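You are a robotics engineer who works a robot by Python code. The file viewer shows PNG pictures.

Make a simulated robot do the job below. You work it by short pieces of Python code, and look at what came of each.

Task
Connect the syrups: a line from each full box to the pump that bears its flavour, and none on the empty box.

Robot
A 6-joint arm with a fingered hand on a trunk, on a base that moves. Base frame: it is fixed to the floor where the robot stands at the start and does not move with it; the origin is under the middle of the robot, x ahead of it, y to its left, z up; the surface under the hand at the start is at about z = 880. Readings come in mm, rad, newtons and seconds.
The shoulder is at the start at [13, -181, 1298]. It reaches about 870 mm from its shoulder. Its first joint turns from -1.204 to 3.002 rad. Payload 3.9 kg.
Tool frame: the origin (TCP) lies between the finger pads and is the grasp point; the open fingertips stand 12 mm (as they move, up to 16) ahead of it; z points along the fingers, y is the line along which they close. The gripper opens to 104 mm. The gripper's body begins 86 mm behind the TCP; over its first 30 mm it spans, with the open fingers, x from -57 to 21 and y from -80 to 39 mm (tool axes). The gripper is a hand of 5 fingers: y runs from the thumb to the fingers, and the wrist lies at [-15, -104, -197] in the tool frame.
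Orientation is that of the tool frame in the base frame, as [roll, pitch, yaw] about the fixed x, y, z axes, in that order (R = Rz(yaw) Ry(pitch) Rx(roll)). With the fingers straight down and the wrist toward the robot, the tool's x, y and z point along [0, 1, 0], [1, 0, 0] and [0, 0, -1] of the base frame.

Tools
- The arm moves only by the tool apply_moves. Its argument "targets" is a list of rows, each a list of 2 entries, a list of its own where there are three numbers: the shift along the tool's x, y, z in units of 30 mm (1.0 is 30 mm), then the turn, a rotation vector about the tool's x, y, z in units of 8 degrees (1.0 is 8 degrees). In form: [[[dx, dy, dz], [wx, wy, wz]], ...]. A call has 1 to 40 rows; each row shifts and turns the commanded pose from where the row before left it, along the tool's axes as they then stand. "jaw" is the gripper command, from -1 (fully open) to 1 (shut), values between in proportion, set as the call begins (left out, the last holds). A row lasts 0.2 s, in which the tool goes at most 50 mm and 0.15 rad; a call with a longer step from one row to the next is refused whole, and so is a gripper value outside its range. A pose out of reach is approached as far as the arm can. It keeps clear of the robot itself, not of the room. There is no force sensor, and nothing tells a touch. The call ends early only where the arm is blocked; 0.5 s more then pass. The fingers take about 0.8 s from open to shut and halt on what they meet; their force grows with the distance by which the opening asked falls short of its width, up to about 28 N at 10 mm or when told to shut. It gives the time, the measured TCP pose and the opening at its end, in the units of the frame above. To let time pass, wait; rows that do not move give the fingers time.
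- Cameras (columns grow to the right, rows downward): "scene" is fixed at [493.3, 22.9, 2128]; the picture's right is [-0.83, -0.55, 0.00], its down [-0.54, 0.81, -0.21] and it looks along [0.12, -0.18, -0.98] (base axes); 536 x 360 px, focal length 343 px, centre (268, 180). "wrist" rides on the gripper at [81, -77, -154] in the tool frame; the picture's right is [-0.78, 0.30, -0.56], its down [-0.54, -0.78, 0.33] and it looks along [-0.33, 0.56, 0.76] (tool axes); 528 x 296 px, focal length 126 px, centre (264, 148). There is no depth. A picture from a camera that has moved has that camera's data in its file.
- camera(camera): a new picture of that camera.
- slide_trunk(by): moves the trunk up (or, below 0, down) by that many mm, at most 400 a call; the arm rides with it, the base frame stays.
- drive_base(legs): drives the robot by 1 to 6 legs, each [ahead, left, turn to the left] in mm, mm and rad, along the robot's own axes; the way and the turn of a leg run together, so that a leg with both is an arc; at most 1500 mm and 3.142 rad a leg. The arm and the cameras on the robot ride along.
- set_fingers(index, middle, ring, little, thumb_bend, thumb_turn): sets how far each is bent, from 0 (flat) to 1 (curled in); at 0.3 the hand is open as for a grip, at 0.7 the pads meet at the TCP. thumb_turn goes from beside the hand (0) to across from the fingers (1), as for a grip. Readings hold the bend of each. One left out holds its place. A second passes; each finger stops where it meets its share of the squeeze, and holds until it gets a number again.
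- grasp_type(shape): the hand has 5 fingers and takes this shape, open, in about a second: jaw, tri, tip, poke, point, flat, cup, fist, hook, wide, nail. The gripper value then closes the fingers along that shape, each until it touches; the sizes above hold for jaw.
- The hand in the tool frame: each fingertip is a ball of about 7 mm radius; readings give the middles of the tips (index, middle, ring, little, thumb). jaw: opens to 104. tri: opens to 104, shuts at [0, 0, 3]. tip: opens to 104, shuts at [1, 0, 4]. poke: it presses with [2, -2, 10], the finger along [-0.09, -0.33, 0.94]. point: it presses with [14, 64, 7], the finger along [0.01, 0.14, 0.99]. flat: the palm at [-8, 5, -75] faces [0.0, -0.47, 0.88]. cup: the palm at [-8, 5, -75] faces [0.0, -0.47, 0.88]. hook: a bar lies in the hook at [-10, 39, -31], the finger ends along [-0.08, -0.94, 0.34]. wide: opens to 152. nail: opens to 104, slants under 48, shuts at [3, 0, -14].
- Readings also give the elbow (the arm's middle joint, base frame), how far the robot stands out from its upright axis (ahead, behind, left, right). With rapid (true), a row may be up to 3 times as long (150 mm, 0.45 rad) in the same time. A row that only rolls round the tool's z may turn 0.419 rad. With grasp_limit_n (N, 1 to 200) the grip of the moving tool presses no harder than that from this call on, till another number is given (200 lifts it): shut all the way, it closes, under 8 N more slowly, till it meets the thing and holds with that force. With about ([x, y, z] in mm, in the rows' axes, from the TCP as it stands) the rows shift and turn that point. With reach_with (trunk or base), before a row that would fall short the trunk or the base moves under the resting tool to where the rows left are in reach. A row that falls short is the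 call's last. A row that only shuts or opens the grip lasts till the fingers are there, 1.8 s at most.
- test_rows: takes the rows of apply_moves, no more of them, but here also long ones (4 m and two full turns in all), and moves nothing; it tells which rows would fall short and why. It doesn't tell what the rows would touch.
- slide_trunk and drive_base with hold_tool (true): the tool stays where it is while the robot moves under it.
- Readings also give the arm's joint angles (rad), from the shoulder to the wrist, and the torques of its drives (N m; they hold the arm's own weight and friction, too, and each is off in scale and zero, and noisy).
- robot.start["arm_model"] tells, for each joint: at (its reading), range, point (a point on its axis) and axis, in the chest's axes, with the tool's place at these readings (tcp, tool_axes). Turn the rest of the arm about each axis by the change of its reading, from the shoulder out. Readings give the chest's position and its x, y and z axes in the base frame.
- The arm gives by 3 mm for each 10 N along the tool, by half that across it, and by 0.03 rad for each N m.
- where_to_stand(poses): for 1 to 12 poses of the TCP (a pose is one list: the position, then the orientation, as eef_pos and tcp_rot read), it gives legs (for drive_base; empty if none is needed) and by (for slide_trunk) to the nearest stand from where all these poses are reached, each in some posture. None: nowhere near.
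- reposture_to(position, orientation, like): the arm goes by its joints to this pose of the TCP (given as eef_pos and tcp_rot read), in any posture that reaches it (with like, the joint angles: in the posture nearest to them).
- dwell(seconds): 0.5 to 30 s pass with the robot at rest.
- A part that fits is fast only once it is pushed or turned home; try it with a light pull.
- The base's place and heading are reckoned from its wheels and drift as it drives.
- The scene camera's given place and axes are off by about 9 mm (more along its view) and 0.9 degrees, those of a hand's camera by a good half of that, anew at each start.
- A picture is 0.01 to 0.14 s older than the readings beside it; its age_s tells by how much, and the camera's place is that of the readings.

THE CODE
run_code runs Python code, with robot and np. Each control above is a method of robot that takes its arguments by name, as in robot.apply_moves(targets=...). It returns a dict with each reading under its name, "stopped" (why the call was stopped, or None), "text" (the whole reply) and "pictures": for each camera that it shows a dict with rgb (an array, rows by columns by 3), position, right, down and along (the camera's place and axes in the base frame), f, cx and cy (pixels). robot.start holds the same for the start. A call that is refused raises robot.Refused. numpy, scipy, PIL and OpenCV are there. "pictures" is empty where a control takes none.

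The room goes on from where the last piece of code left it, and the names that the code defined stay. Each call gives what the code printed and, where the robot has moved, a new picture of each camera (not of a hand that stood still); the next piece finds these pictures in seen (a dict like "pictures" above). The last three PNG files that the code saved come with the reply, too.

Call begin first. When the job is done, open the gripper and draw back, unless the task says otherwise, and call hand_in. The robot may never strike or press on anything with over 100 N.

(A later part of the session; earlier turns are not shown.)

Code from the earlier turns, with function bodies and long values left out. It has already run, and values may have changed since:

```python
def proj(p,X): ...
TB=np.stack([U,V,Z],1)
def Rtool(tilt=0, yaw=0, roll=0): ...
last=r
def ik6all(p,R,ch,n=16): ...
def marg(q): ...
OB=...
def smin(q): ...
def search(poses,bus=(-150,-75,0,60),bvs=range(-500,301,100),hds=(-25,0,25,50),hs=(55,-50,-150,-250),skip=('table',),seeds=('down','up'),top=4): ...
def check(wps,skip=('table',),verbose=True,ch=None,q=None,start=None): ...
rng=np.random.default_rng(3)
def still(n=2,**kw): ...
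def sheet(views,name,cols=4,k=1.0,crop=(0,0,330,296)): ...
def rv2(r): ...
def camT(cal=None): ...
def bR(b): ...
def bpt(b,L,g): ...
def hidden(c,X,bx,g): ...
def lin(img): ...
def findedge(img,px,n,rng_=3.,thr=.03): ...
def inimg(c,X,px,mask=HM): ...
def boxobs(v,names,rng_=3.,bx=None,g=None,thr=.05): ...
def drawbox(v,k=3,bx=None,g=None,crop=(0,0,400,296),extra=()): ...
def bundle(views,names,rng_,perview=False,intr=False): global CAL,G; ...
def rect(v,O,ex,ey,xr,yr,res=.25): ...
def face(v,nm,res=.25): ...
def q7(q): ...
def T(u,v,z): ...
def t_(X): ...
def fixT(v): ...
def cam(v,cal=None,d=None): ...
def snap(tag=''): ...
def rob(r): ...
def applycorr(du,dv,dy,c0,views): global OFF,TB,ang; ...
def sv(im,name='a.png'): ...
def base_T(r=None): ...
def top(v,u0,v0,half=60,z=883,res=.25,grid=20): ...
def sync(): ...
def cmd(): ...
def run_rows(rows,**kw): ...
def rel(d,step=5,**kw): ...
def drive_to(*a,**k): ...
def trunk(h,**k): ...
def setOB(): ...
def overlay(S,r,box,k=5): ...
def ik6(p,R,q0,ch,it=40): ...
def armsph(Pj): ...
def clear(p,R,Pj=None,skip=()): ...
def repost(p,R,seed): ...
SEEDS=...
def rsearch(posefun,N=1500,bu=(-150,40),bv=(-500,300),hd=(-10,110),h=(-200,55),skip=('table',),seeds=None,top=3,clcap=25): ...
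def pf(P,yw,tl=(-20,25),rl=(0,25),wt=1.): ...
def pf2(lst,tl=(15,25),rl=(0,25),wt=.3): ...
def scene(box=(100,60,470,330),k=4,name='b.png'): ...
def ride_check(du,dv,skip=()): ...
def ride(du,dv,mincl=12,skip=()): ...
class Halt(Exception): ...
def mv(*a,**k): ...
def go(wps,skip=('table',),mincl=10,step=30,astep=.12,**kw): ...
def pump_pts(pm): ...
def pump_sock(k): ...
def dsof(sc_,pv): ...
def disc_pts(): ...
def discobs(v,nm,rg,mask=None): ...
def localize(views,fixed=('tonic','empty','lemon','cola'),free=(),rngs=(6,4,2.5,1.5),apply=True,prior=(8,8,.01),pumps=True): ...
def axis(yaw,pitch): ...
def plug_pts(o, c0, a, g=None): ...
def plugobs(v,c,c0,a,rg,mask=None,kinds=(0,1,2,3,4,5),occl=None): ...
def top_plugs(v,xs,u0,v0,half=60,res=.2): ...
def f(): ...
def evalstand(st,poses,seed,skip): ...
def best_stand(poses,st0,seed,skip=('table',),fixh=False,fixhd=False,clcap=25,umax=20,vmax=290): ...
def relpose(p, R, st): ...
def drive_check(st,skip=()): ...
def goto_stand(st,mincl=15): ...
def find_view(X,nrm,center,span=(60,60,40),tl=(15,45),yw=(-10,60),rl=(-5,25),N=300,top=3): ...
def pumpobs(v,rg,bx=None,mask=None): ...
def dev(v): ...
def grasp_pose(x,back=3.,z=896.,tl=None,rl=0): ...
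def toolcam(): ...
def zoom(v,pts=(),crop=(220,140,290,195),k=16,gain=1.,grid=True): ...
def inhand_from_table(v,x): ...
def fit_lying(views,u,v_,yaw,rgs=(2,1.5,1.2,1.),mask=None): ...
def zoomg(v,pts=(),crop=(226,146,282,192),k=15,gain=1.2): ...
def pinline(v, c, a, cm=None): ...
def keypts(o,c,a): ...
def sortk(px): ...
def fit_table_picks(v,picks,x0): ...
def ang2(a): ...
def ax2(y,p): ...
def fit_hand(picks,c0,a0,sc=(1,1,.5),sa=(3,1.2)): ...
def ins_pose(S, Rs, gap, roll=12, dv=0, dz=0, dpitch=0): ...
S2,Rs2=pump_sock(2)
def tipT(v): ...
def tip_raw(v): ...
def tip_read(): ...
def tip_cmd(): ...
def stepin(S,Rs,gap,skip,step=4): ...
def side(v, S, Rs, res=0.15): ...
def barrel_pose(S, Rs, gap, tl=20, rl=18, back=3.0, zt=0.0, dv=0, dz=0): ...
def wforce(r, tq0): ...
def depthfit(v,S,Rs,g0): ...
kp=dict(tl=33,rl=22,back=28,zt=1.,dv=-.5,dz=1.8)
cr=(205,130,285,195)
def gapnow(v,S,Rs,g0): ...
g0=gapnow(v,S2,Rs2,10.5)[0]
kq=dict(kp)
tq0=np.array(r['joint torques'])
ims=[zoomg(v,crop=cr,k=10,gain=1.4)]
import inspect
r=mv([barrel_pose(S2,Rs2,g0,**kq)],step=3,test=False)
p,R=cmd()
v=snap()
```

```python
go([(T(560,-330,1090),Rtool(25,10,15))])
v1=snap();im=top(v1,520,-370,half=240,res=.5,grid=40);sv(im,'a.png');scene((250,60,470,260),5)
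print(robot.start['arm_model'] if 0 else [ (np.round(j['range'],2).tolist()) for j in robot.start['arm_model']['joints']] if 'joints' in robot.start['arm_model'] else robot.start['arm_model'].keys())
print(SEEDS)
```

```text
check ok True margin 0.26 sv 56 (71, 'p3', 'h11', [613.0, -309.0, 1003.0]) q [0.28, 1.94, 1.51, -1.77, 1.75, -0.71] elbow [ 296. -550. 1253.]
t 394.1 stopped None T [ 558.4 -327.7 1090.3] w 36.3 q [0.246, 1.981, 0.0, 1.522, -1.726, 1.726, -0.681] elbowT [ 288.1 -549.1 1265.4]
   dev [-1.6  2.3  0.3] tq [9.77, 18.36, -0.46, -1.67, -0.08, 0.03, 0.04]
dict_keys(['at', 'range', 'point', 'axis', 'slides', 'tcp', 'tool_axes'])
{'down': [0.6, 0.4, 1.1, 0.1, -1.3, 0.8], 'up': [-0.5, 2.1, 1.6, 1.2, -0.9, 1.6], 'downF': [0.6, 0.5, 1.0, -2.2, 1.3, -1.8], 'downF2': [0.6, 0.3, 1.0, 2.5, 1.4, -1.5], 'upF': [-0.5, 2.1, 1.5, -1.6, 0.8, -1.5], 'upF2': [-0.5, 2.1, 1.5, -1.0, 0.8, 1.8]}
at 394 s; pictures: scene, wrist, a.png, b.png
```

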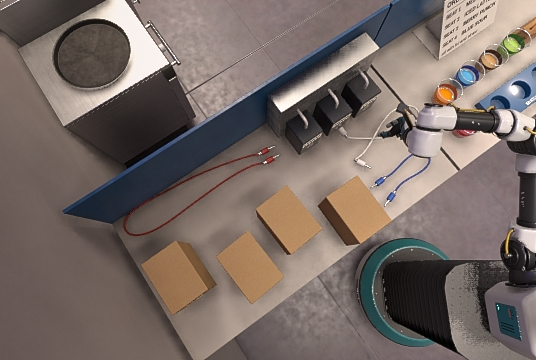

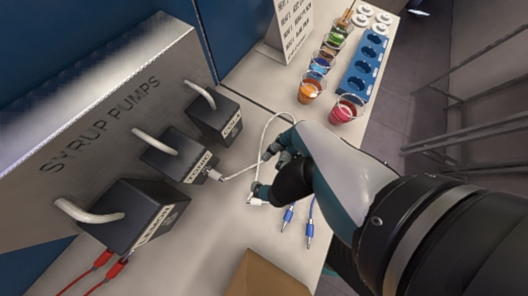

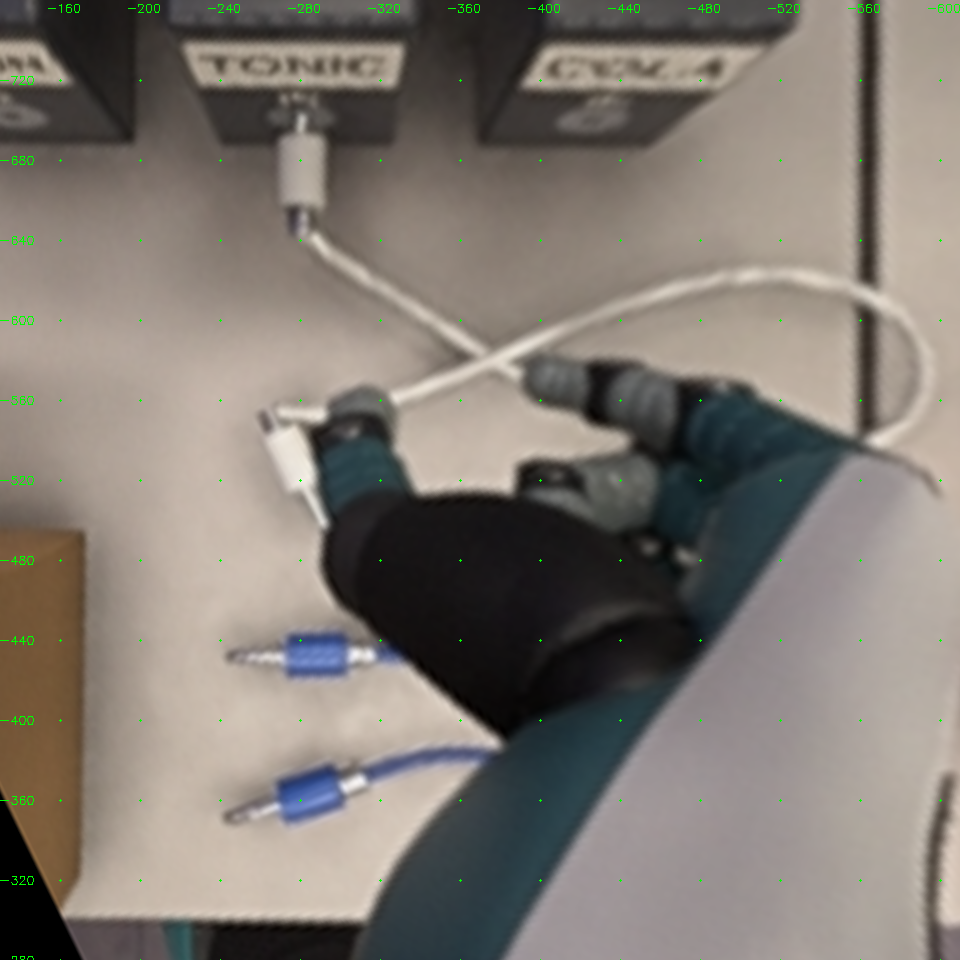

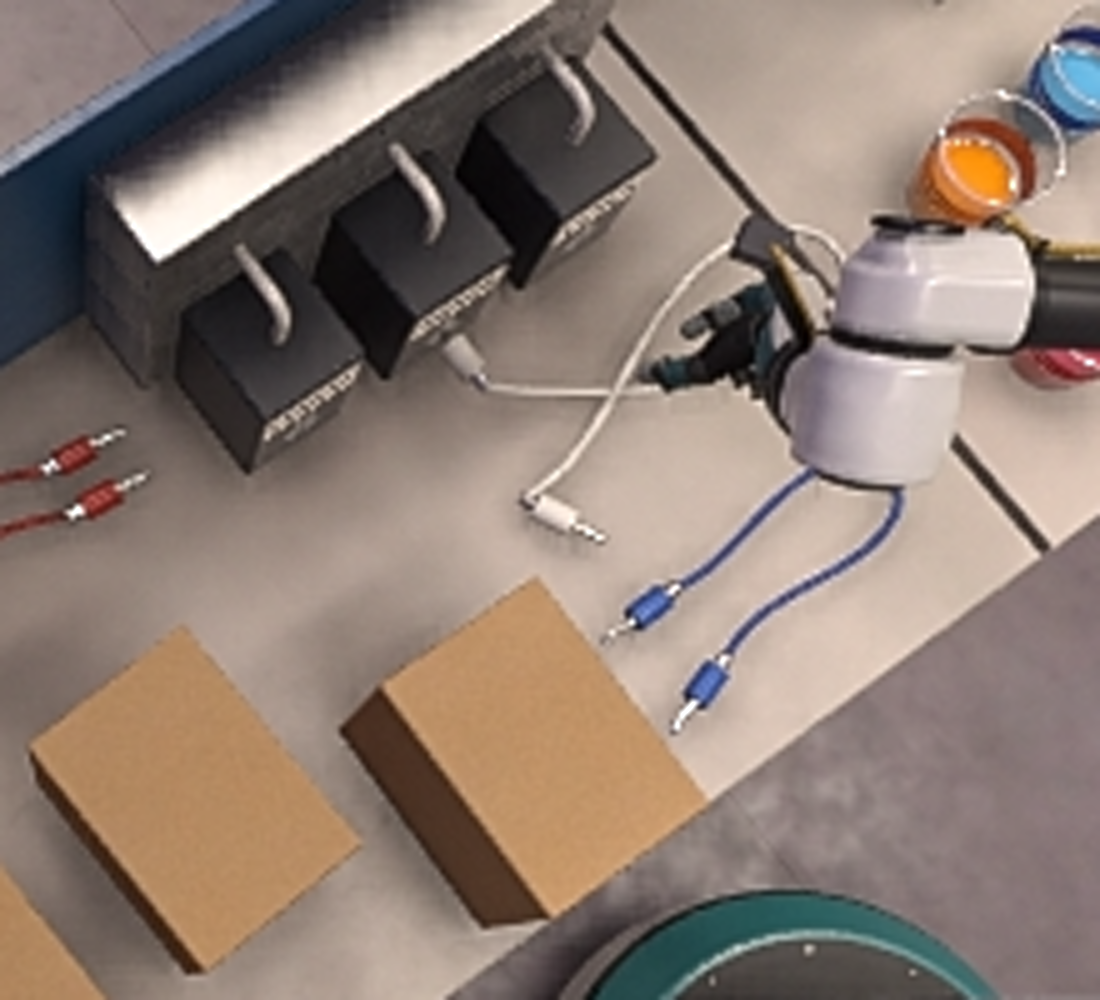

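```python
import time
print(np.round(robot.start['arm_model']['range'],2).tolist())
t0=time.time()
def f():
    t=rng.uniform(-15,20);r=rng.uniform(0,15);r2=rng.uniform(10,28);y2=rng.uniform(60,130)
    return [(T(741,42,891),Rtool(t,85,r)),(T(700,0,1010),Rtool(t,85,r)),(T(585,-160,897),Rtool(t,y2,r2))],(t,r,y2,r2),.5*r
rsearch(f,N=2500,bu=(-80,35),bv=(-500,200),hd=(20,120),seeds=('up','upF','upF2'),top=5);print(time.time()-t0)
print('grasp at 615,-180')
rsearch(pf((615,-180,893),0,tl=(8,8.1),rl=(0,5)),N=1000,bu=(-200,35),seeds=('up','upF','upF2','down'),top=4)
```

```text
[[-1.15, 2.97], [-0.4, 2.57], [0.0, 0.0], [0.03, 2.51], [-2.86, 2.86], [-2.01, 2.01], [-3.0, 3.0]]
upF 1
    -4 [-61.0, 141.0, 30.0, -127.0] [6.0, 0.0, 62.0, 20.0] 0.07 22 (-9, 'tonic', 'w1') [-1.06, 2.45, 0.98, -0.34, 0.29, -2.94]
30.154391527175903
grasp at 615,-180
up 71
    8 [-138.0, 261.0, 24.0, -176.0] [8.0, 0.0] 0.15 46 (-10, 'tonic', 'w4') [-1.0, 2.39, 0.91, 2.02, -0.96, 1.97]
    1 [-169.0, 170.0, 31.0, -157.0] [8.0, 0.0] 0.07 47 (-11, 'lemon', 'w4') [-1.08, 2.41, 0.9, 2.06, -1.0, 2.08]
    -8 [-78.0, 219.0, 32.0, -81.0] [8.0, 4.0] 0.24 63 (-21, 'lemon', 'w3') [-0.91, 2.05, 1.36, 1.52, -0.93, 2.43]
    -13 [-106.0, 280.0, 40.0, -66.0] [8.0, 1.0] 0.09 34 (-16, 'lemon', 'w4') [-1.06, 1.89, 1.06, 1.59, -0.86, 2.23]
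down 210
    8 [9.0, 280.0, -0.0, -101.0] [8.0, 2.0] 0.39 106 (-14, 'tonic', 'f0') [0.9, 0.26, 1.01, -0.4, -1.61, 1.38]
    7 [-3.0, 265.0, 2.0, -48.0] [8.0, 1.0] 0.54 88 (-15, 'tonic', 'w4') [0.85, 0.25, 0.84, -0.44, -1.46, 1.49]
    2 [-138.0, 261.0, 24.0, -176.0] [8.0, 0.0] 0.5 44 (-17, 'tonic', 'w4') [1.25, 0.68, 0.55, -0.32, -1.51, 1.43]
    1 [-128.0, 288.0, 55.0, -22.0] [8.0, 2.0] 0.57 11 (-10, 'lemon', 'f3') [-0.27, 1.26, 0.6, 0.96, -1.08, 1.85]
upF 190
    82 [-90.0, 246.0, 32.0, -199.0] [8.0, 4.0] 0.7 46 (28, 'lemon', 'w1') [-0.26, 1.87, 0.96, -1.68, 1.29, -1.41]
    82 [-105.0, 229.0, 31.0, -121.0] [8.0, 1.0] 0.19 65 (25, 'lemon', 'w1') [-0.96, 2.11, 0.79, -1.22, 0.99, -1.34]
    82 [-148.0, 35.0, 45.0, -189.0] [8.0, 3.0] 0.53 74 (23, 'lemon', 'w1') [-0.5, 2.04, 1.0, -1.47, 1.34, -1.09]
    80 [-156.0, 23.0, 50.0, -180.0] [8.0, 2.0] 0.61 55 (22, 'lemon', 'w1') [-0.41, 1.91, 0.98, -1.61, 1.4, -1.08]
downF 32
    79 [-122.0, 175.0, 66.0, 42.0] [8.0, 0.0] 0.43 32 (24, 'lemon', 'w1') [-0.72, 1.3, 0.51, -1.76, 0.95, -1.27]
    78 [-81.0, 108.0, 49.0, -26.0] [8.0, 1.0] 0.56 46 (21, 'lemon', 'w1') [-0.21, 1.39, 1.11, -2.25, 1.45, -1.01]
    77 [-32.0, 103.0, 46.0, 45.0] [8.0, 3.0] 0.45 78 (21, 'lemon', 'w1') [-0.22, 1.22, 1.2, -2.41, 1.43, -0.94]
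    75 [-169.0, 108.0, 67.0, 2.0] [8.0, 3.0] 0.35 23 (26, 'lemon', 'w1') [-0.37, 1.33, 0.39, -1.95, 1.12, -1.37]
at 394 s; pictures: none, as the robot has not moved
```

```python
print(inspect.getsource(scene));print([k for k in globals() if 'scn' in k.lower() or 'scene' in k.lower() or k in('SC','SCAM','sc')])
def f():
    t=rng.uniform(-20,25);r=rng.uniform(-5,18);y=rng.uniform(70,110)
    return [(T(741,42,891),Rtool(t,y,r))],(t,y,r),.5*abs(r)+.3*abs(y-88)
rsearch(f,N=3000,bu=(-60,35),bv=(-500,300),hd=(10,130),top=4)
```

```text
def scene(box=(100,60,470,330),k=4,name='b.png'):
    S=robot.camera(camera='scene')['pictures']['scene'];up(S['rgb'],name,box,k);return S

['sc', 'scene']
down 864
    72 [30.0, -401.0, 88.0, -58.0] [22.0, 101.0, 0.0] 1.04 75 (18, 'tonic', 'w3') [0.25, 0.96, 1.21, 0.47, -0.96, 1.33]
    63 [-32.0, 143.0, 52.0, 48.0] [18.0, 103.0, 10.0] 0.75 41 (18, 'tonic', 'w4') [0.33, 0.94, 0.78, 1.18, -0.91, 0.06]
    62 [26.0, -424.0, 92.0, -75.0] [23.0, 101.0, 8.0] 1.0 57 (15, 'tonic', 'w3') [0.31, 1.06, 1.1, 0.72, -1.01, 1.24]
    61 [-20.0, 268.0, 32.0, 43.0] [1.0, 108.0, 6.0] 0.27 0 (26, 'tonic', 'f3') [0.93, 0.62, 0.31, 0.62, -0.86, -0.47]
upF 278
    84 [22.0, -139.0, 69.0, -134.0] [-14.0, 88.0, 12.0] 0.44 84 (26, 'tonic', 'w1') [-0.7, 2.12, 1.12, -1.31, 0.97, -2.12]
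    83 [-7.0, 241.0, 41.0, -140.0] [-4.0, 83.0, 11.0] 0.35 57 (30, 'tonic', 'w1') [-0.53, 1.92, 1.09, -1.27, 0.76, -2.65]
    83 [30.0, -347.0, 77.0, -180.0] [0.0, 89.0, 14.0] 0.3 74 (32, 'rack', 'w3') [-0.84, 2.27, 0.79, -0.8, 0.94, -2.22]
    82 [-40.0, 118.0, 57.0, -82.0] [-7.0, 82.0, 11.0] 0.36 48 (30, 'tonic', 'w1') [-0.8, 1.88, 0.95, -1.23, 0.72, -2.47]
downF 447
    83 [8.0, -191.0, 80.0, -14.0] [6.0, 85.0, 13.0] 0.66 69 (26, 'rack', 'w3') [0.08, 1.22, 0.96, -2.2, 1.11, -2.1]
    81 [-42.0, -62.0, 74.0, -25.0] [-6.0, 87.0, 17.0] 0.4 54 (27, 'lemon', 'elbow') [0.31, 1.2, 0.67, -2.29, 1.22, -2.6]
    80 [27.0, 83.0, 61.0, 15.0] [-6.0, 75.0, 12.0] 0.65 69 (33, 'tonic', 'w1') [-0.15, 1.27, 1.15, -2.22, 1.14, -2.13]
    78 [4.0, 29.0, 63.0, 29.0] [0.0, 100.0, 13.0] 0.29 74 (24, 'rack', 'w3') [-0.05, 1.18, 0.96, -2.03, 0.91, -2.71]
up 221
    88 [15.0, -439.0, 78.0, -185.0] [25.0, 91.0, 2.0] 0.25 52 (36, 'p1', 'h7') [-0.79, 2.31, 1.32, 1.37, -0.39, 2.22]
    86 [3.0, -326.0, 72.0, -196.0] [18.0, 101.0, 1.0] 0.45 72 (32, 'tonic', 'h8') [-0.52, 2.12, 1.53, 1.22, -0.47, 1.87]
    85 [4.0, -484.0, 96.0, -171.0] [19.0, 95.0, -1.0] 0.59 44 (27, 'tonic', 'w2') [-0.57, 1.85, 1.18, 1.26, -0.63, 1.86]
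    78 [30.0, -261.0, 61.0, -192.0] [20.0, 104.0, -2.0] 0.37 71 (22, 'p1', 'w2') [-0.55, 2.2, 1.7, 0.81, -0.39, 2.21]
at 394 s; pictures: none, as the robot has not moved
```

```python
print(last['fingertips'])
for (t,r) in [(-14,12),(-5,10),(-5,7),(5,10)]:
    print(t,r)
    Rp=Rtool(t,86,r)
    st=best_stand([(T(741,42,891),Rp),(T(741,42,960),Rp),(T(700,0,1010),Rp)],(10,-120,69,-134),[-0.7, 2.12, 1.12, -1.31, 0.97, -2.12],umax=25)
    best_stand([(T(640,-160,1000),Rtool(t,86,18)),(T(590,-160,895),Rtool(t,86,18))],st+[-130,-190,0,0],[-0.7, 2.12, 1.12, -1.31, 0.97, -2.12],fixh=True,fixhd=True)
```

```text
[[0.5, 24.0, 4.2], [-9.0, -2.4, -48.1], [-25.4, -6.8, -55.2], [-36.0, -8.4, -62.2], [-0.5, -25.4, 2.7]]
-14 12
stand [  10. -120.   66. -134.] E 0.0 m 0.36 sv 78 (29, 'tonic', 'w1') [-0.79, 2.21, 1.06, -1.18, 0.93, -2.18] [-0.18, 2.02, 1.34, -1.57, 1.35, -2.14]
stand [-120. -310.   66. -134.] E 0.0 m 0.35 sv 75 (-7, 'p1', 'h11') [-0.7, 2.21, 0.78, -0.99, 1.21, -2.55] [-0.73, 2.15, 1.09, -1.15, 1.0, -2.26]
-5 10
stand [ -57.  -13.   54. -166.] E 0.0 m 0.35 sv 74 (25, 'tonic', 'w1') [-0.77, 2.21, 0.94, -0.96, 0.78, -2.49] [-0.2, 2.06, 1.16, -1.36, 1.13, -2.42]
stand [-133. -203.   54. -166.] E 0.0 m 0.35 sv 81 (-7, 'p1', 'h11') [-0.53, 2.2, 0.87, -0.93, 1.14, -2.65] [-0.5, 2.08, 1.21, -1.2, 0.95, -2.35]
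-5 7
stand [ -32. -150.   67. -145.] E 0.0 m 0.35 sv 75 (10, 'tonic', 'w1') [-0.8, 2.18, 0.97, -1.13, 0.8, -2.17] [-0.17, 2.01, 1.25, -1.57, 1.21, -2.11]
stand [-120. -340.   67. -145.] E 0.0 m 0.39 sv 75 (-7, 'p1', 'h11') [-0.61, 2.17, 0.82, -0.95, 1.16, -2.48] [-0.62, 2.09, 1.13, -1.16, 0.95, -2.19]
5 10
stand [ -51.   46.   45. -184.] E 0.0 m 0.35 sv 74 (24, 'tonic', 'w1') [-0.67, 2.2, 1.04, -0.83, 0.67, -2.6] [-0.15, 2.06, 1.19, -1.2, 1.02, -2.51]
stand [-114. -151.   45. -184.] E 0.0 m 0.35 sv 81 (-6, 'p1', 'h11') [-0.41, 2.21, 1.02, -0.84, 1.04, -2.65] [-0.38, 2.06, 1.33, -1.16, 0.86, -2.37]
at 394 s; pictures: none, as the robot has not moved
```

```python
st=(-57,-13,54,-166);Rp=Rtool(-5,86,10)
p,R=relpose(T(690,10,1090),Rp,st);print(t_(p))
go([(p,R)])
print(drive_check(st))
```

```text
[ 599.7 -271.1 1090. ]
check ok True margin 0.29 sv 60 (73, 'pipes', 'h11', [600.0, -271.0, 1090.0]) q [-0.16, 2.19, 1.09, -1.25, 1.24, -2.49] elbow [ 302. -469. 1305.]
t 397.6 stopped None T [ 599.6 -268.3 1091.4] w 36.3 q [-0.168, 2.206, 0.0, 1.103, -1.239, 1.244, -2.473] elbowT [ 297.9 -466.8 1310.7]
   dev [-0.1  2.7  1.4] tq [14.05, 18.34, -0.52, -3.02, 0.25, -0.44, 0.09]
(42, 'pipes', 'h12')
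at 398 s; pictures: scene, wrist
```

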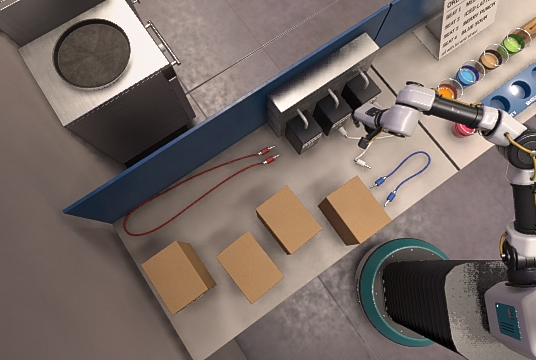

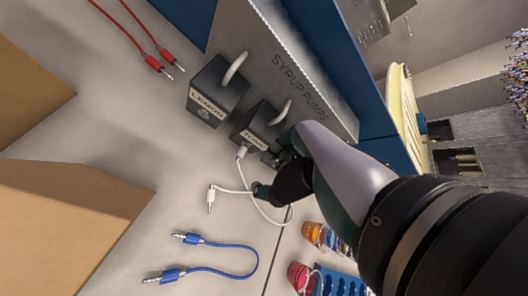

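```python
goto_stand(st);v1=sync();print(base_T(),t_(cmd()[0]),last['trunk travel left (down, up)'])
x=localize([v1],apply=False);sv(drawbox(v1,crop=(0,0,528,296)),'a.png')
```

```text
drive clearance (42, 'pipes', 'h12')
t 400.8 stopped None T [ 690.9   12.4 1090.3] w 36.3 q [-0.169, 2.206, 0.0, 1.103, -1.239, 1.241, -2.471] elbowT [ 380.5 -169.8 1311.7]
base [-55.4 -12.5  54. ]
(-55.35389594108796, -12.511270986015882, 54.01780245335093) [ 691.7   12.7 1090. ] [-240.0, 217.0]
loc n 85 med 0.16 corr [-1.1  0.1] yaw 0.24 {}
at 401 s; pictures: scene, wrist, a.png
```

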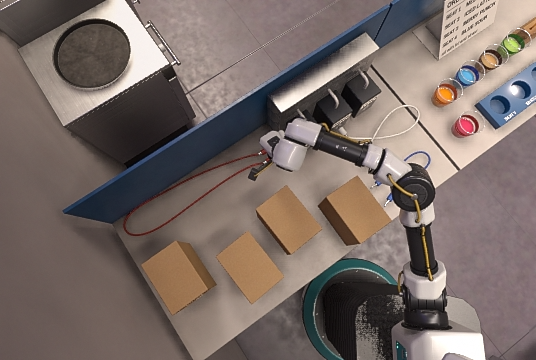

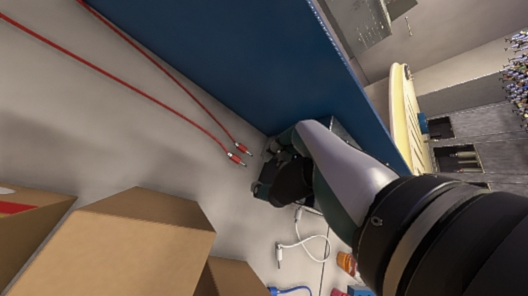

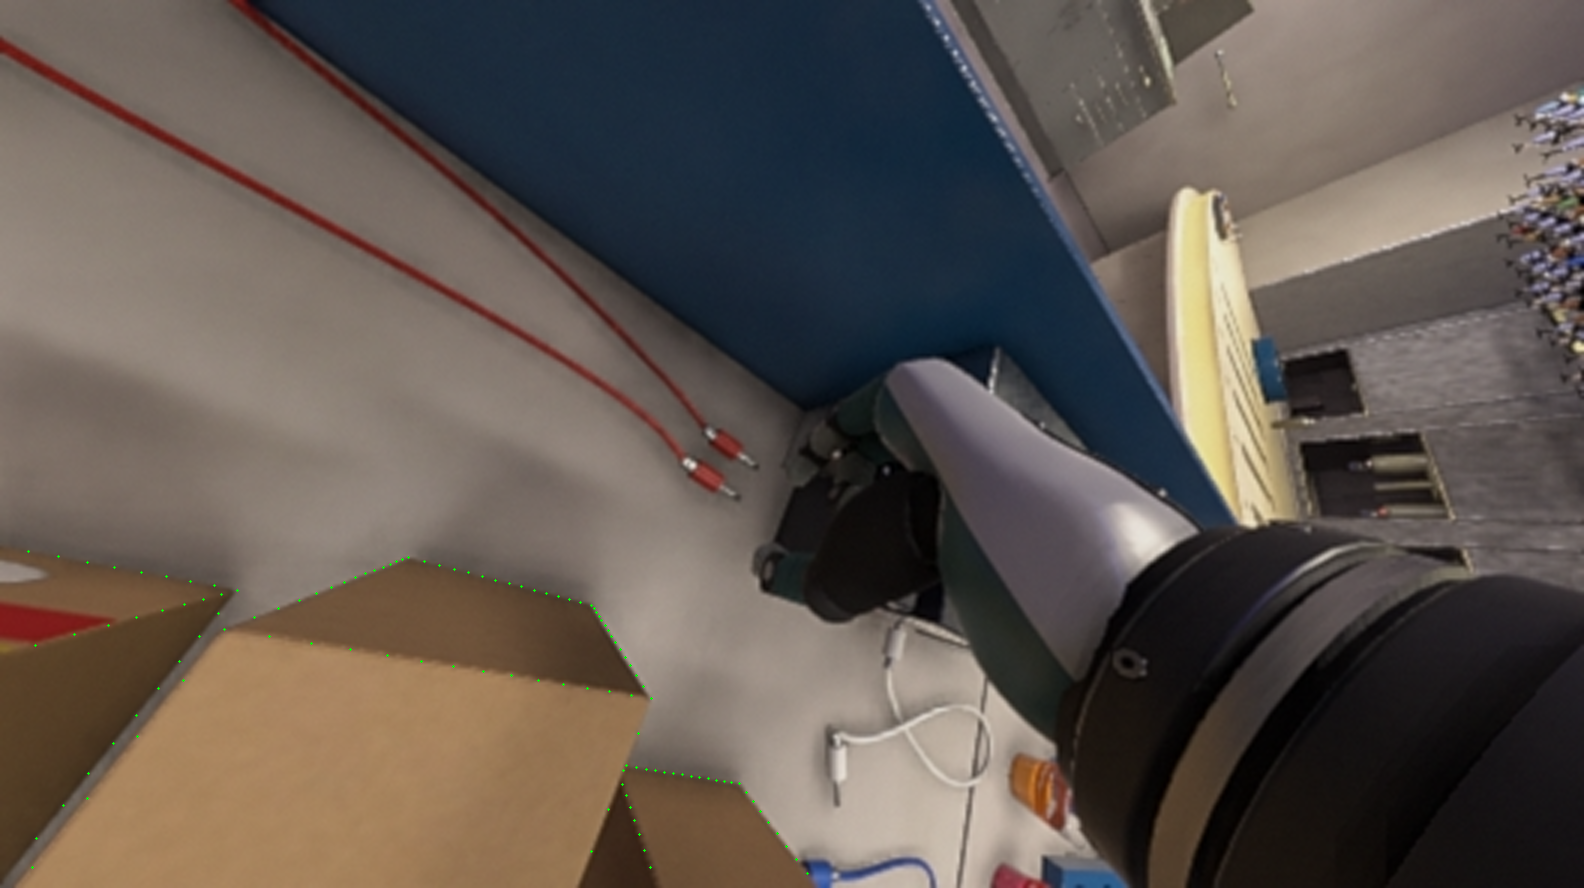

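```python
x=localize([v1]);
go([(T(735,40,1000),Rp),(T(738,42,940),Rp)],jaw=.55)
v2=snap();sv(top(v2,745,30,half=80,res=.2),'a.png');print(dev(v2),last['fingertips'])
```

```text
loc n 85 med 0.16 corr [-1.1  0.1] yaw 0.24 {}
check ok True margin 0.34 sv 79 (53, 'tonic', 'w1', [738.0, 42.0, 940.0]) q [-0.65, 2.21, 0.95, -1.02, 0.88, -2.49] elbow [ 426. -108. 1250.]
t 402.7 stopped None T [738.2  42.1 940.2] w 21.4 q [-0.644, 2.222, 0.0, 0.963, -1.028, 0.892, -2.473] elbowT [ 422.7 -108.1 1254.9]
   dev [0.2 0.1 0.2] tq [18.22, 13.85, -0.5, -3.64, 0.24, -0.42, 0.06]
(array([-0.6,  1. ,  0.2]), array([-0.1,  0.2, -0.3])) [[0.2, 18.4, 2.9], [-9.2, -4.5, -46.5], [-24.8, -8.1, -55.7], [-36.0, -8.4, -62.2], [-0.7, -19.6, 3.0]]
at 403 s; pictures: scene, wrist, a.png
```

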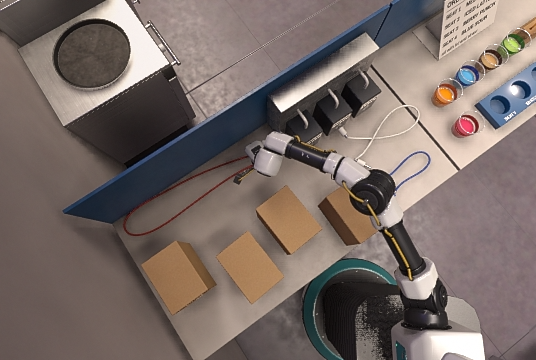

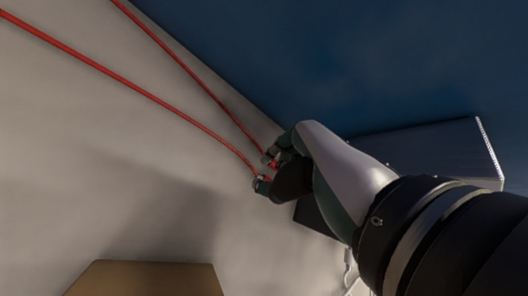

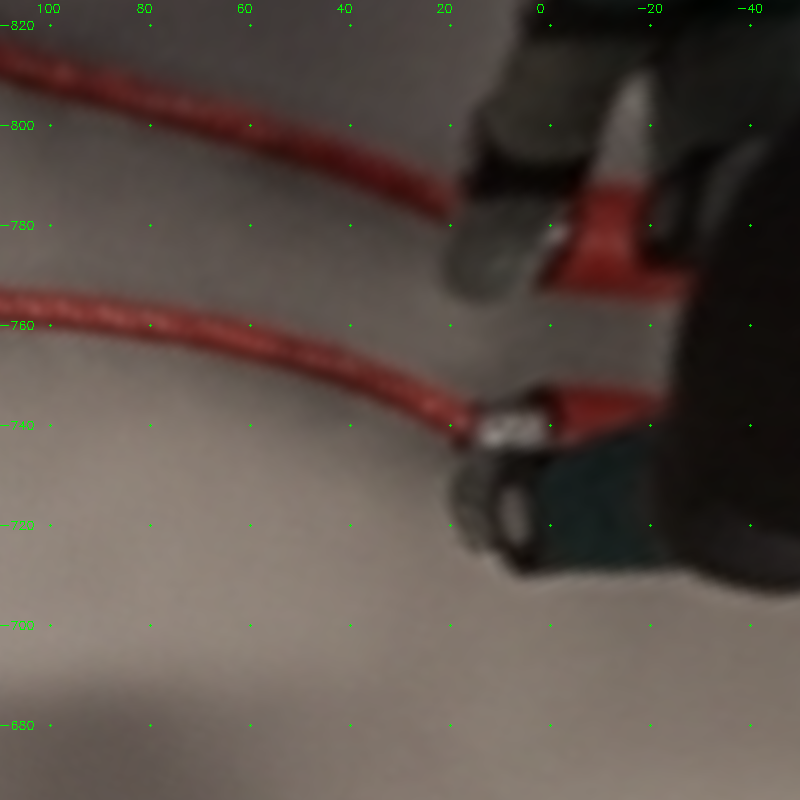

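```python
Rp=Rtool(-5,78,8)
go([(T(747.5,33,925),Rp)],jaw=.62)
go([(T(747.5,33,896),Rp)],step=8)
v2=snap();sv(top(v2,750,30,half=50,res=.12,z=886,grid=10),'a.png');print(dev(v2),last['fingertips'])
```

```text
check ok True margin 0.34 sv 78 (42, 'tonic', 'w1', [748.0, 33.0, 925.0]) q [-0.72, 2.23, 0.92, -1.05, 0.88, -2.32] elbow [ 430.  -98. 1243.]
t 403.6 stopped None T [747.9  33.1 926.3] w 19.0 q [-0.7, 2.232, 0.0, 0.937, -1.065, 0.887, -2.313] elbowT [ 424.8  -99.1 1245.9]
   dev [0.4 0.1 1.3] tq [17.8, 14.35, -0.48, -4.19, 0.29, -0.4, -0.05]
check ok True margin 0.34 sv 76 (25, 'tonic', 'w1', [748.0, 33.0, 896.0]) q [-0.78, 2.23, 0.92, -1.03, 0.82, -2.3] elbow [ 434.  -92. 1231.]
t 404.8 stopped None T [748.   33.4 895.6] w 19.0 q [-0.77, 2.232, 0.0, 0.937, -1.047, 0.827, -2.292] elbowT [ 431.2  -97.6 1231.7]
   dev [ 0.5  0.4 -0.4] tq [18.74, 12.19, -0.43, -4.1, 0.24, -0.39, -0.05]
(array([ 0.6,  0.8, -0.3]), array([0.1, 0.1, 0.3])) [[0.1, 16.8, 3.7], [-9.2, -4.5, -46.5], [-24.8, -8.1, -55.7], [-36.0, -8.4, -62.2], [0.5, -18.3, 3.4]]
at 405 s; pictures: scene, wrist, a.png
```

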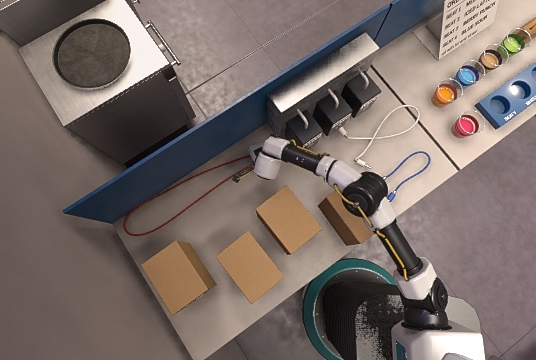

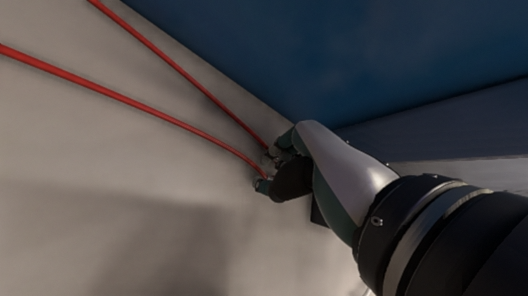

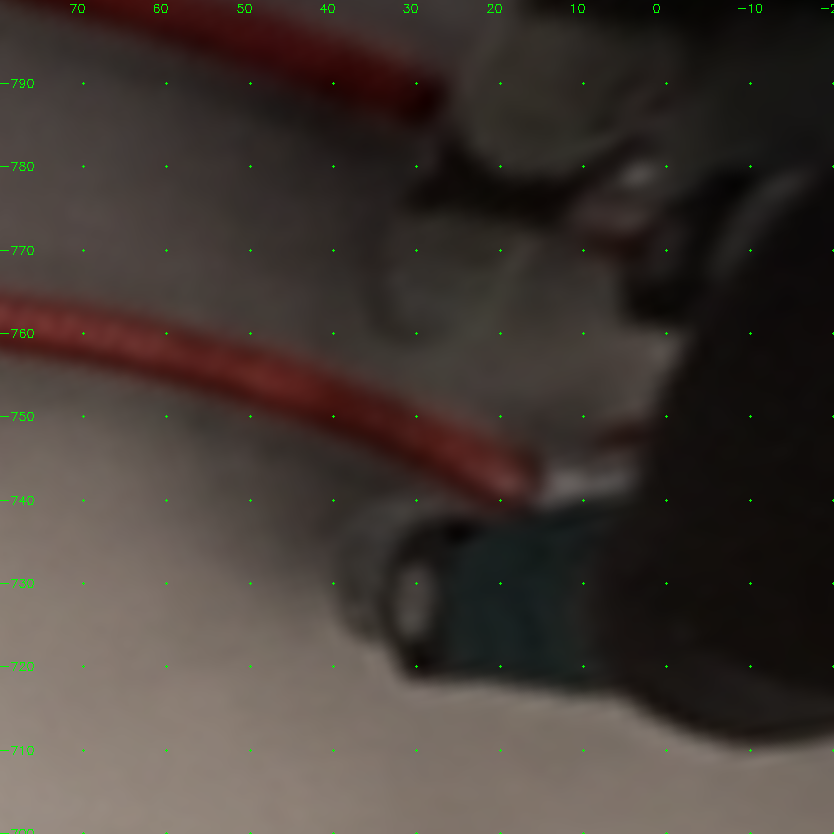

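```python
mv([(T(747.5,33,891.5),Rp)],step=3,test=False,jaw=.7)
still(5,jaw=1,grasp_limit_n=13);print(last['fingertips'])
rel([0,0,25],step=5)
v2=snap();sv(zoom(v2,crop=(200,120,330,215),k=8,gain=1.8,grid=False),'a.png');print(last['fingertips'])
```

```text
t 405.7 stopped None T [746.8  34.3 893.7] w 14.8 q [-0.778, 2.232, 0.0, 0.937, -1.044, 0.819, -2.29] elbowT [ 429.9  -95.7 1232.7]
   dev [-0.7  1.3  2.2] tq [17.44, 12.21, -0.52, -3.79, 0.19, -0.25, -0.01]
t 407.9 stopped None T [747.5  33.2 894.4] w 0.0 q [-0.778, 2.234, 0.0, 0.932, -1.042, 0.819, -2.292] elbowT [ 429.9  -95.7 1232.7]
[[1.6, 7.7, 5.1], [-9.6, -3.1, -55.7], [-25.8, -6.0, -62.8], [-36.5, -6.5, -69.3], [0.0, -9.7, 3.4]]
t 409.6 stopped None T [746.8  32.8 916.5] w 0.0 q [-0.719, 2.232, 0.0, 0.939, -1.061, 0.869, -2.306] elbowT [ 424.6  -98.4 1243.5]
   dev [-0.7 -0.2  0. ] tq [19.0, 12.99, -0.42, -4.28, 0.2, -0.31, -0.04]
[[1.6, 7.7, 5.1], [-9.6, -1.9, -58.1], [-25.4, -4.9, -66.4], [-37.0, -5.1, -71.2], [0.0, -9.7, 3.4]]
at 410 s; pictures: scene, wrist, a.png
```

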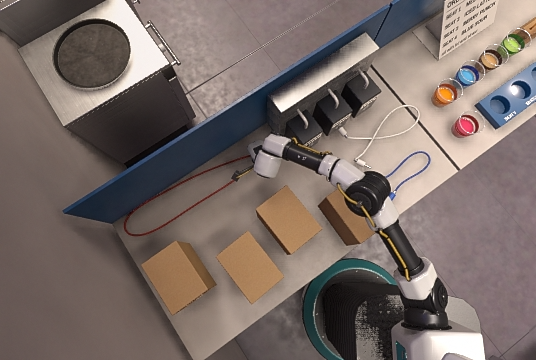

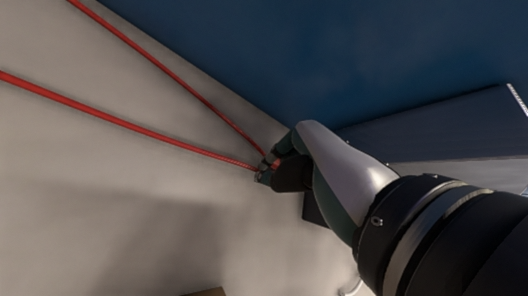

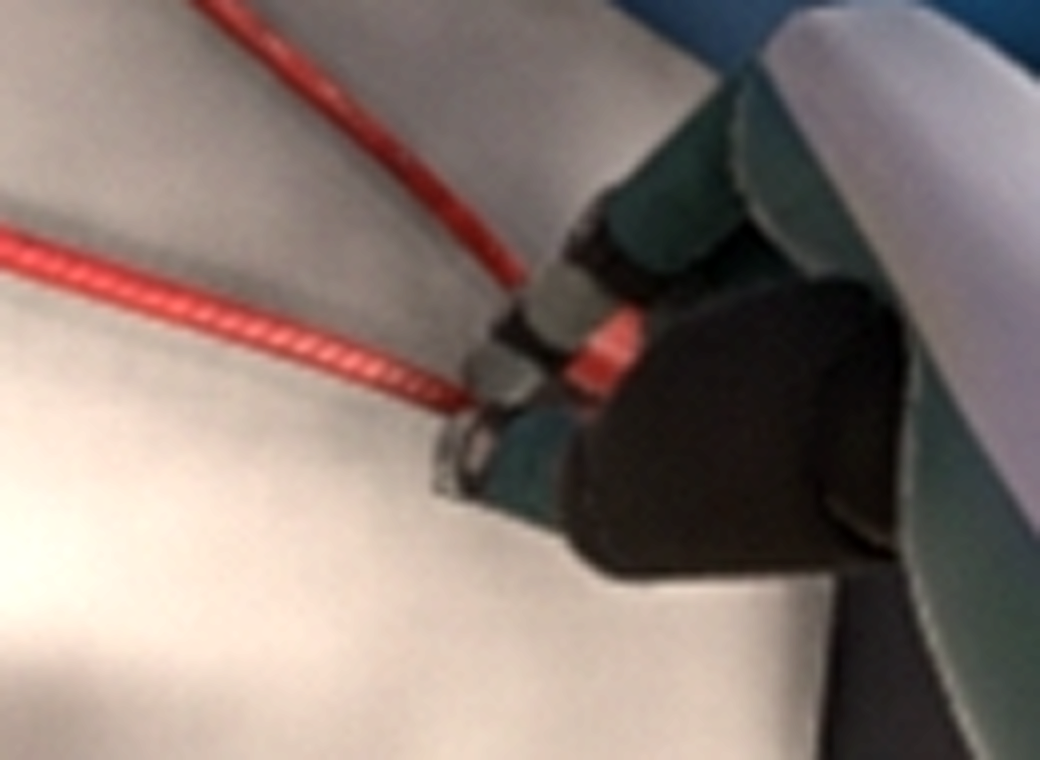

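```python
go([(T(735,20,960),Rp),(T(690,-5,1000),Rtool(-5,82,12))],step=8)
v2=snap();sv(zoom(v2,crop=(180,110,330,225),k=7,gain=1.6,grid=False),'a.png');print(last['fingertips']);scene((200,110,340,210),8)
```

```text
check ok True margin 0.35 sv 79 (35, 'tonic', 'h5', [690.0, -5.0, 1000.0]) q [-0.22, 2.06, 1.18, -1.37, 1.16, -2.34] elbow [ 401. -189. 1267.]
t 412.9 stopped None T [ 690.3   -5.2 1000.2] w 0.0 q [-0.215, 2.068, 0.0, 1.196, -1.379, 1.171, -2.316] elbowT [ 398.7 -188.7 1272.5]
   dev [ 0.3 -0.2  0.2] tq [12.78, 19.96, -0.37, -2.77, 0.36, -0.25, -0.01]
[[1.6, 7.7, 5.1], [-9.6, -1.9, -58.1], [-25.4, -4.9, -66.4], [-37.0, -5.1, -71.2], [0.0, -9.7, 3.4]]
at 413 s; pictures: scene, wrist, a.png, b.png
```

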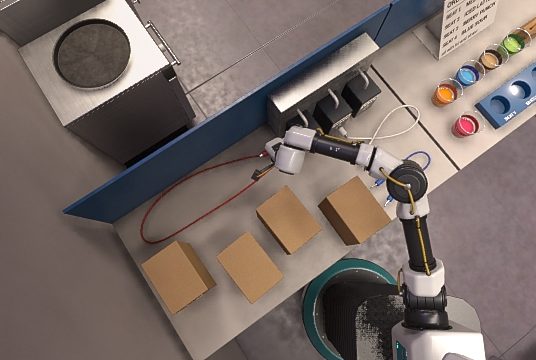

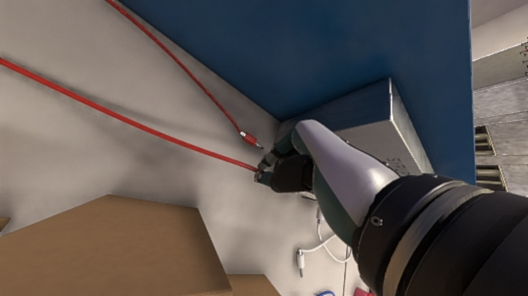

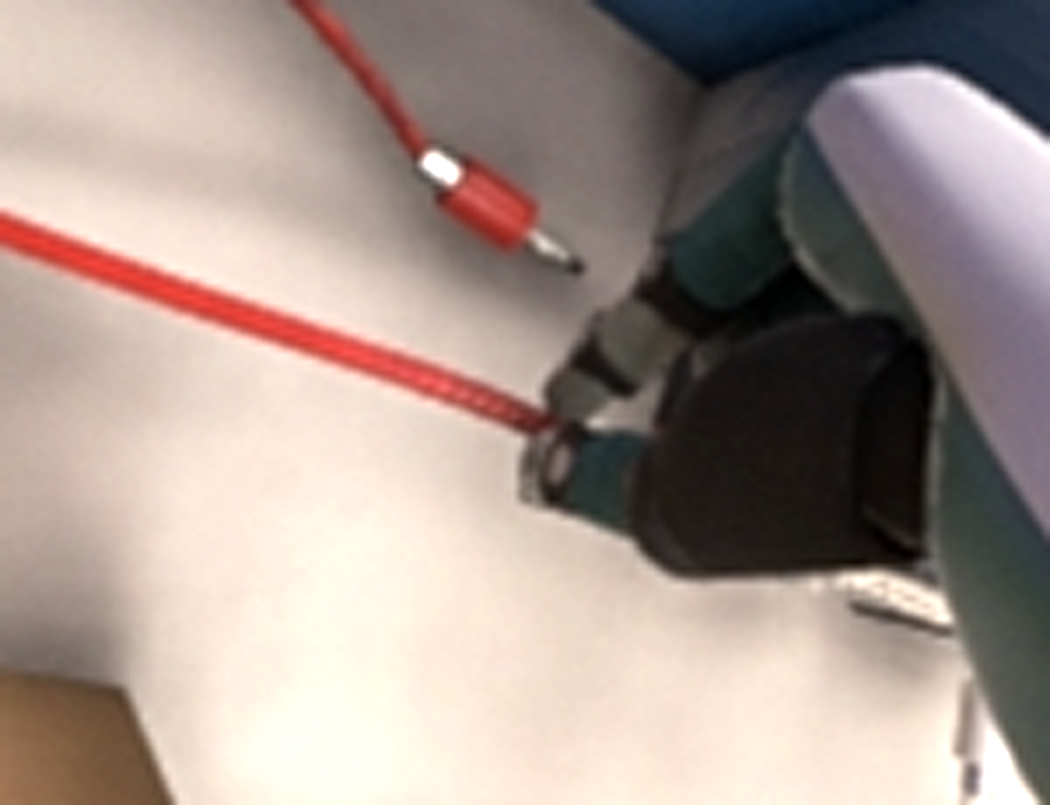

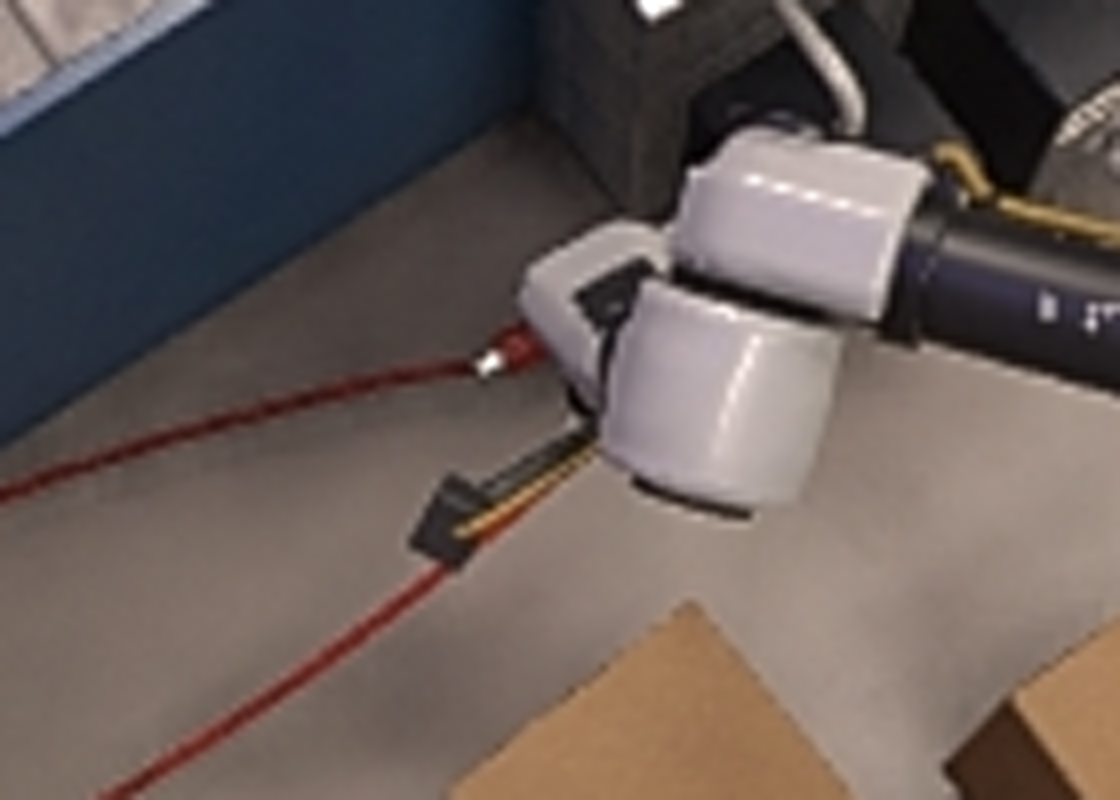

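```python
c=cam(v2);p=c['p'];Rr=c['R']
col=p+Rr@np.array([-16,0,7.])
pts=[]
for ang in (0,30,60,90):
    d=np.array([0,0,-1.])*np.cos(np.radians(ang))+np.sin(np.radians(ang))*(-Rr[:,0])
    pts+=[col+d*s for s in (0,12,41,71)]
print(proj(c,np.array(pts)).round(1).reshape(4,-1))
sv(zoom(v2,crop=(230,150,300,200),k=14,gain=1.5),'a.png')
print(t_(np.array([493.3,22.9,2128])))
```

```text
[[267.7 176.  263.4 175.4 254.6 174.3 247.2 173.3]
 [267.7 176.  266.8 177.2 265.  179.7 263.6 181.7]
 [267.7 176.  270.5 178.7 276.4 184.3 281.5 189.2]
 [267.7 176.  273.6 179.5 286.8 187.4 299.3 194.8]]
[ 457.7  188.6 2128. ]
at 413 s; pictures: a.png
```

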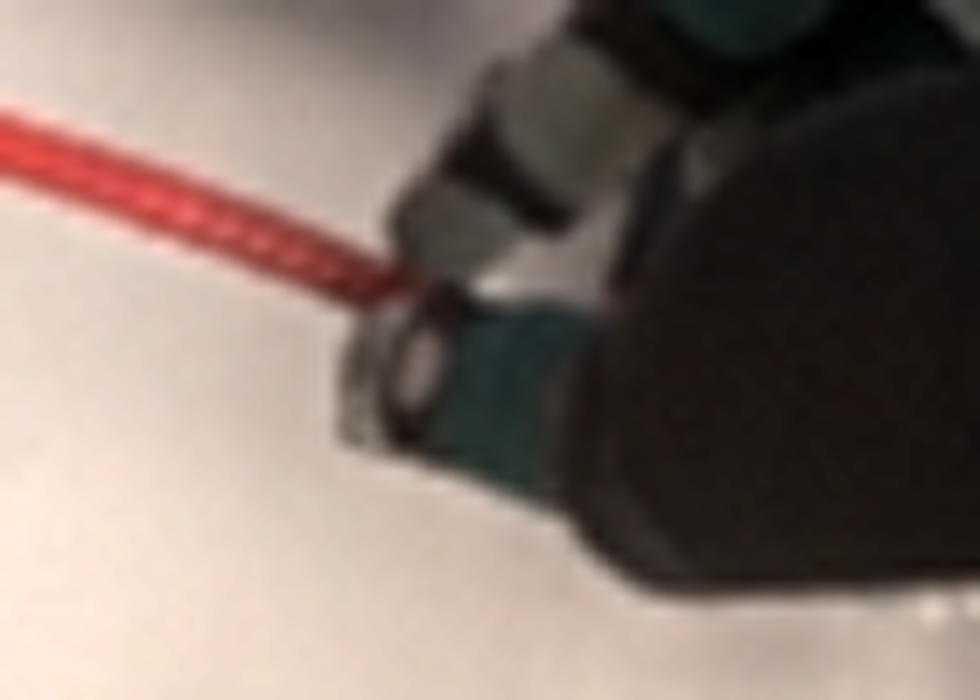

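```python
for yw in (-90,-65,-40):
    print('yaw',yw)
    rsearch(pf((595,-175,893),yw,tl=(8,8.1),rl=(0,2)),N=500,bu=(-120,35),bv=(-400,300),seeds=('upF',),top=3)
for yw in (100,115,125):
    st_=best_stand([(T(610,-130,990),Rtool(-5,yw,15)),(T(595,-140,897),Rtool(-5,yw,15))],(-133,-203,54,-166),last['joint angles'],fixh=True)
```

```text
yaw -90
yaw -65
yaw -40
stand [ -62. -133.  -10. -166.] E 16.6 m 0.00 sv 91 (-63, 'lemon', 'elbow') [2.35, 2.46, 1.4, 2.86, 2.01, 2.34] [2.62, 2.45, 1.51, 2.79, 1.91, 2.2]
stand [ 116. -192.   -7. -166.] E 125.3 m 0.00 sv 0 (-72, 'tonic', 'elbow') [2.97, 1.7, 2.31, 1.87, 1.96, 1.16] [2.97, 1.79, 2.39, 2.1, 1.85, 1.08]
stand [ 180. -165.  -12. -166.] E 158.1 m 0.00 sv 0 (-60, 'tonic', 'elbow') [2.97, 1.62, 2.51, 1.66, 2.01, 0.67] [2.97, 1.9, 2.51, 2.01, 2.01, 0.66]
at 413 s; pictures: none, as the robot has not moved
```

```python
SEEDS['upF3']=[-.5,2.0,1.0,-1.6,1.5,-.2]
for yw in (-90,-65,-45,-25):
    print('yaw',yw)
    rsearch(pf((595,-175,893),yw,tl=(8,8.1),rl=(0,2)),N=500,bu=(-120,35),bv=(-400,300),seeds=('upF3','up','downF'),top=2)
for yw in (86,100,110):
    st_=best_stand([(T(610,-130,990),Rtool(-5,yw,15)),(T(595,-140,897),Rtool(-5,yw,15))],(-133,-253,64,-166),[-0.5, 2.08, 1.21, -1.2, 0.95, -2.35],fixh=True)
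```

```text
yaw -90
yaw -65
yaw -45
yaw -25
stand [ 191. -244.    8. -166.] E 127.3 m 0.00 sv 31 (-72, 'tonic', 'elbow') [2.74, 2.25, 2.48, 1.97, 2.01, 1.79] [2.97, 2.51, 2.51, 2.47, 2.01, 2.04]
stand [  -1. -204.   22. -166.] E 421.4 m 0.00 sv 100 (-27, 'tonic', 'f1') [2.37, 2.57, 1.81, 2.86, 2.01, 2.6] [2.39, 2.57, 1.55, 2.86, 2.01, 2.66]
stand [ 116. -113.   -9. -166.] E 213.9 m 0.00 sv 46 (-72, 'tonic', 'elbow') [2.71, 2.36, 2.32, 2.25, 2.01, 1.37] [2.78, 2.57, 2.16, 2.86, 2.01, 1.96]
at 413 s; pictures: none, as the robot has not moved
```

```python
import types,dis,builtins
def gl(fn):
    out=set()
    def w(co):
        for i in dis.get_instructions(co):
            if i.opname=='LOAD_GLOBAL': out.add(i.argval)
        for k in co.co_consts:
            if isinstance(k,types.CodeType): w(k)
    w(fn.__code__);return out
USED={}
for n_,fn_ in list(globals().items()):
    if isinstance(fn_,types.FunctionType):
        for g_ in gl(fn_):
            if not hasattr(builtins,g_) and not isinstance(globals().get(g_),(types.FunctionType,types.ModuleType)): USED.setdefault(g_,[]).append(n_)
print({k:v[:3] for k,v in USED.items()})
```

```text
{'OFF': ['T', 't_'], 'TB': ['T', 't_', 'Rtool'], 'Rot': ['pose', 'Rtool', 'mkrows'], 'last': ['pose', 'chest', 'ik'], 'AM': ['fk'], 'MapWrapper': ['least_squares'], 'LO': ['ik', 'ikall'], 'HI': ['ik', 'ikall'], 'IDX': ['ik', 'ik6', 'repost'], 'rng': ['ikall', 'ik6all', 'rsearch'], 'Halt': ['mv', 'go', 'goto_stand'], 'ang': ['base_T', 'chest_at', 'applycorr'], 'CMD': ['drive_to', 'repost', 'sync'], 'STAND': ['drive_to', 'snap'], 'CR': ['camat', 'snap', 'camT'], 'CP': ['camat', 'snap', 'camT'], 'CH': ['rec'], '_z': ['chest_at'], 'interp1d': ['chest_at'], '_x': ['chest_at'], '_p': ['chest_at'], '_h': ['chest_at'], 'TCP0': ['fk6'], 'I3':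 ['fk6'], 'RT0': ['fk6'], 'AT': ['fk6'], 'AX': ['fk6'], 'PT': ['fk6'], 'K2': ['fk6'], 'KK': ['fk6'], 'hi': ['ik6', 'ik6all', 'marg'], 'lo': ['ik6', 'ik6all', 'marg'], 'OB': ['clear', 'setOB'], 'HP': ['clear', 'overlay'], 'HR': ['clear', 'overlay'], 'SEEDS': ['search', 'rsearch'], 'VIEWS': ['snap'], 'robot': ['snap', 'still', 'repost'], '_ni_support': ['map_coordinates', 'gaussian_filter'], '_nd_image': ['map_coordinates'], 'spline_filter': ['map_coordinates'], '_prepad_for_spline_filter': ['map_coordinates'], 'gaussian_filter1d': ['gaussian_filter'], 'CAL': ['camT', 'cam', 'bundle'], 'EDG': ['boxobs', 'drawbox'], 'G': ['boxobs', 'drawbox', 'bundle'], 'BX': ['boxobs', 'drawbox', 'bundle'], 'PM': ['localize', 'pump_sock', 'pumpobs'], 'HM': ['pumpobs', 'discobs', 'plugobs'], 'use': ['dsof'], 'd0': ['dsof'], 'keys': ['unp'], 'SZ': ['disc_pts'], 'PG': ['plug_pts', 'keypts', 'ins_pose'], '_minimize_trustregion_constr': ['minimize'], 'FD_METHODS': ['minimize'], '_minimize_slsqp': ['minimize'], '_validate_bounds': ['minimize'], '_minimize_trust_ncg': ['minimize'], '_minimize_trustregion_exact': ['minimize'], '_remove_from_bounds': ['minimize'], '_minimize_cobyqa': ['minimize'], '_minimize_dogleg': ['minimize'], '_minimize_bfgs': ['minimize'], 'standardize_bounds': ['minimize'], '_add_to_array': ['minimize'], 'MemoizeJac': ['minimize'], '_minimize_trust_krylov': ['minimize'], '_optimize_result_for_equal_bounds': ['minimize'], '_minimize_cobyla': ['minimize'], 'warn': ['minimize'], '_minimize_neldermead': ['minimize'], '_minimize_tnc': ['minimize'], '_minimize_cg': ['minimize'], '_minimize_newtoncg': ['minimize'], '_wrap_callback': ['minimize'], '_minimize_powell': ['minimize'], '_minimize_lbfgsb': ['minimize'], '_Remove_From_Func': ['minimize'], '_Patch_Callback_Equal_Variables':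 ['minimize'], 'standardize_constraints': ['minimize'], 'TL': ['grasp_pose'], 'TC': ['pinline', 'fit_hand'], 'HA': ['ins_pose', 'tipT', 'tip_raw'], 'HC': ['ins_pose', 'tipT', 'tip_raw'], 'DV': ['stepin'], 'DZ': ['stepin'], 'RL': ['stepin'], 'NOM': ['depthfit']}
at 413 s; pictures: none, as the robot has not moved
```

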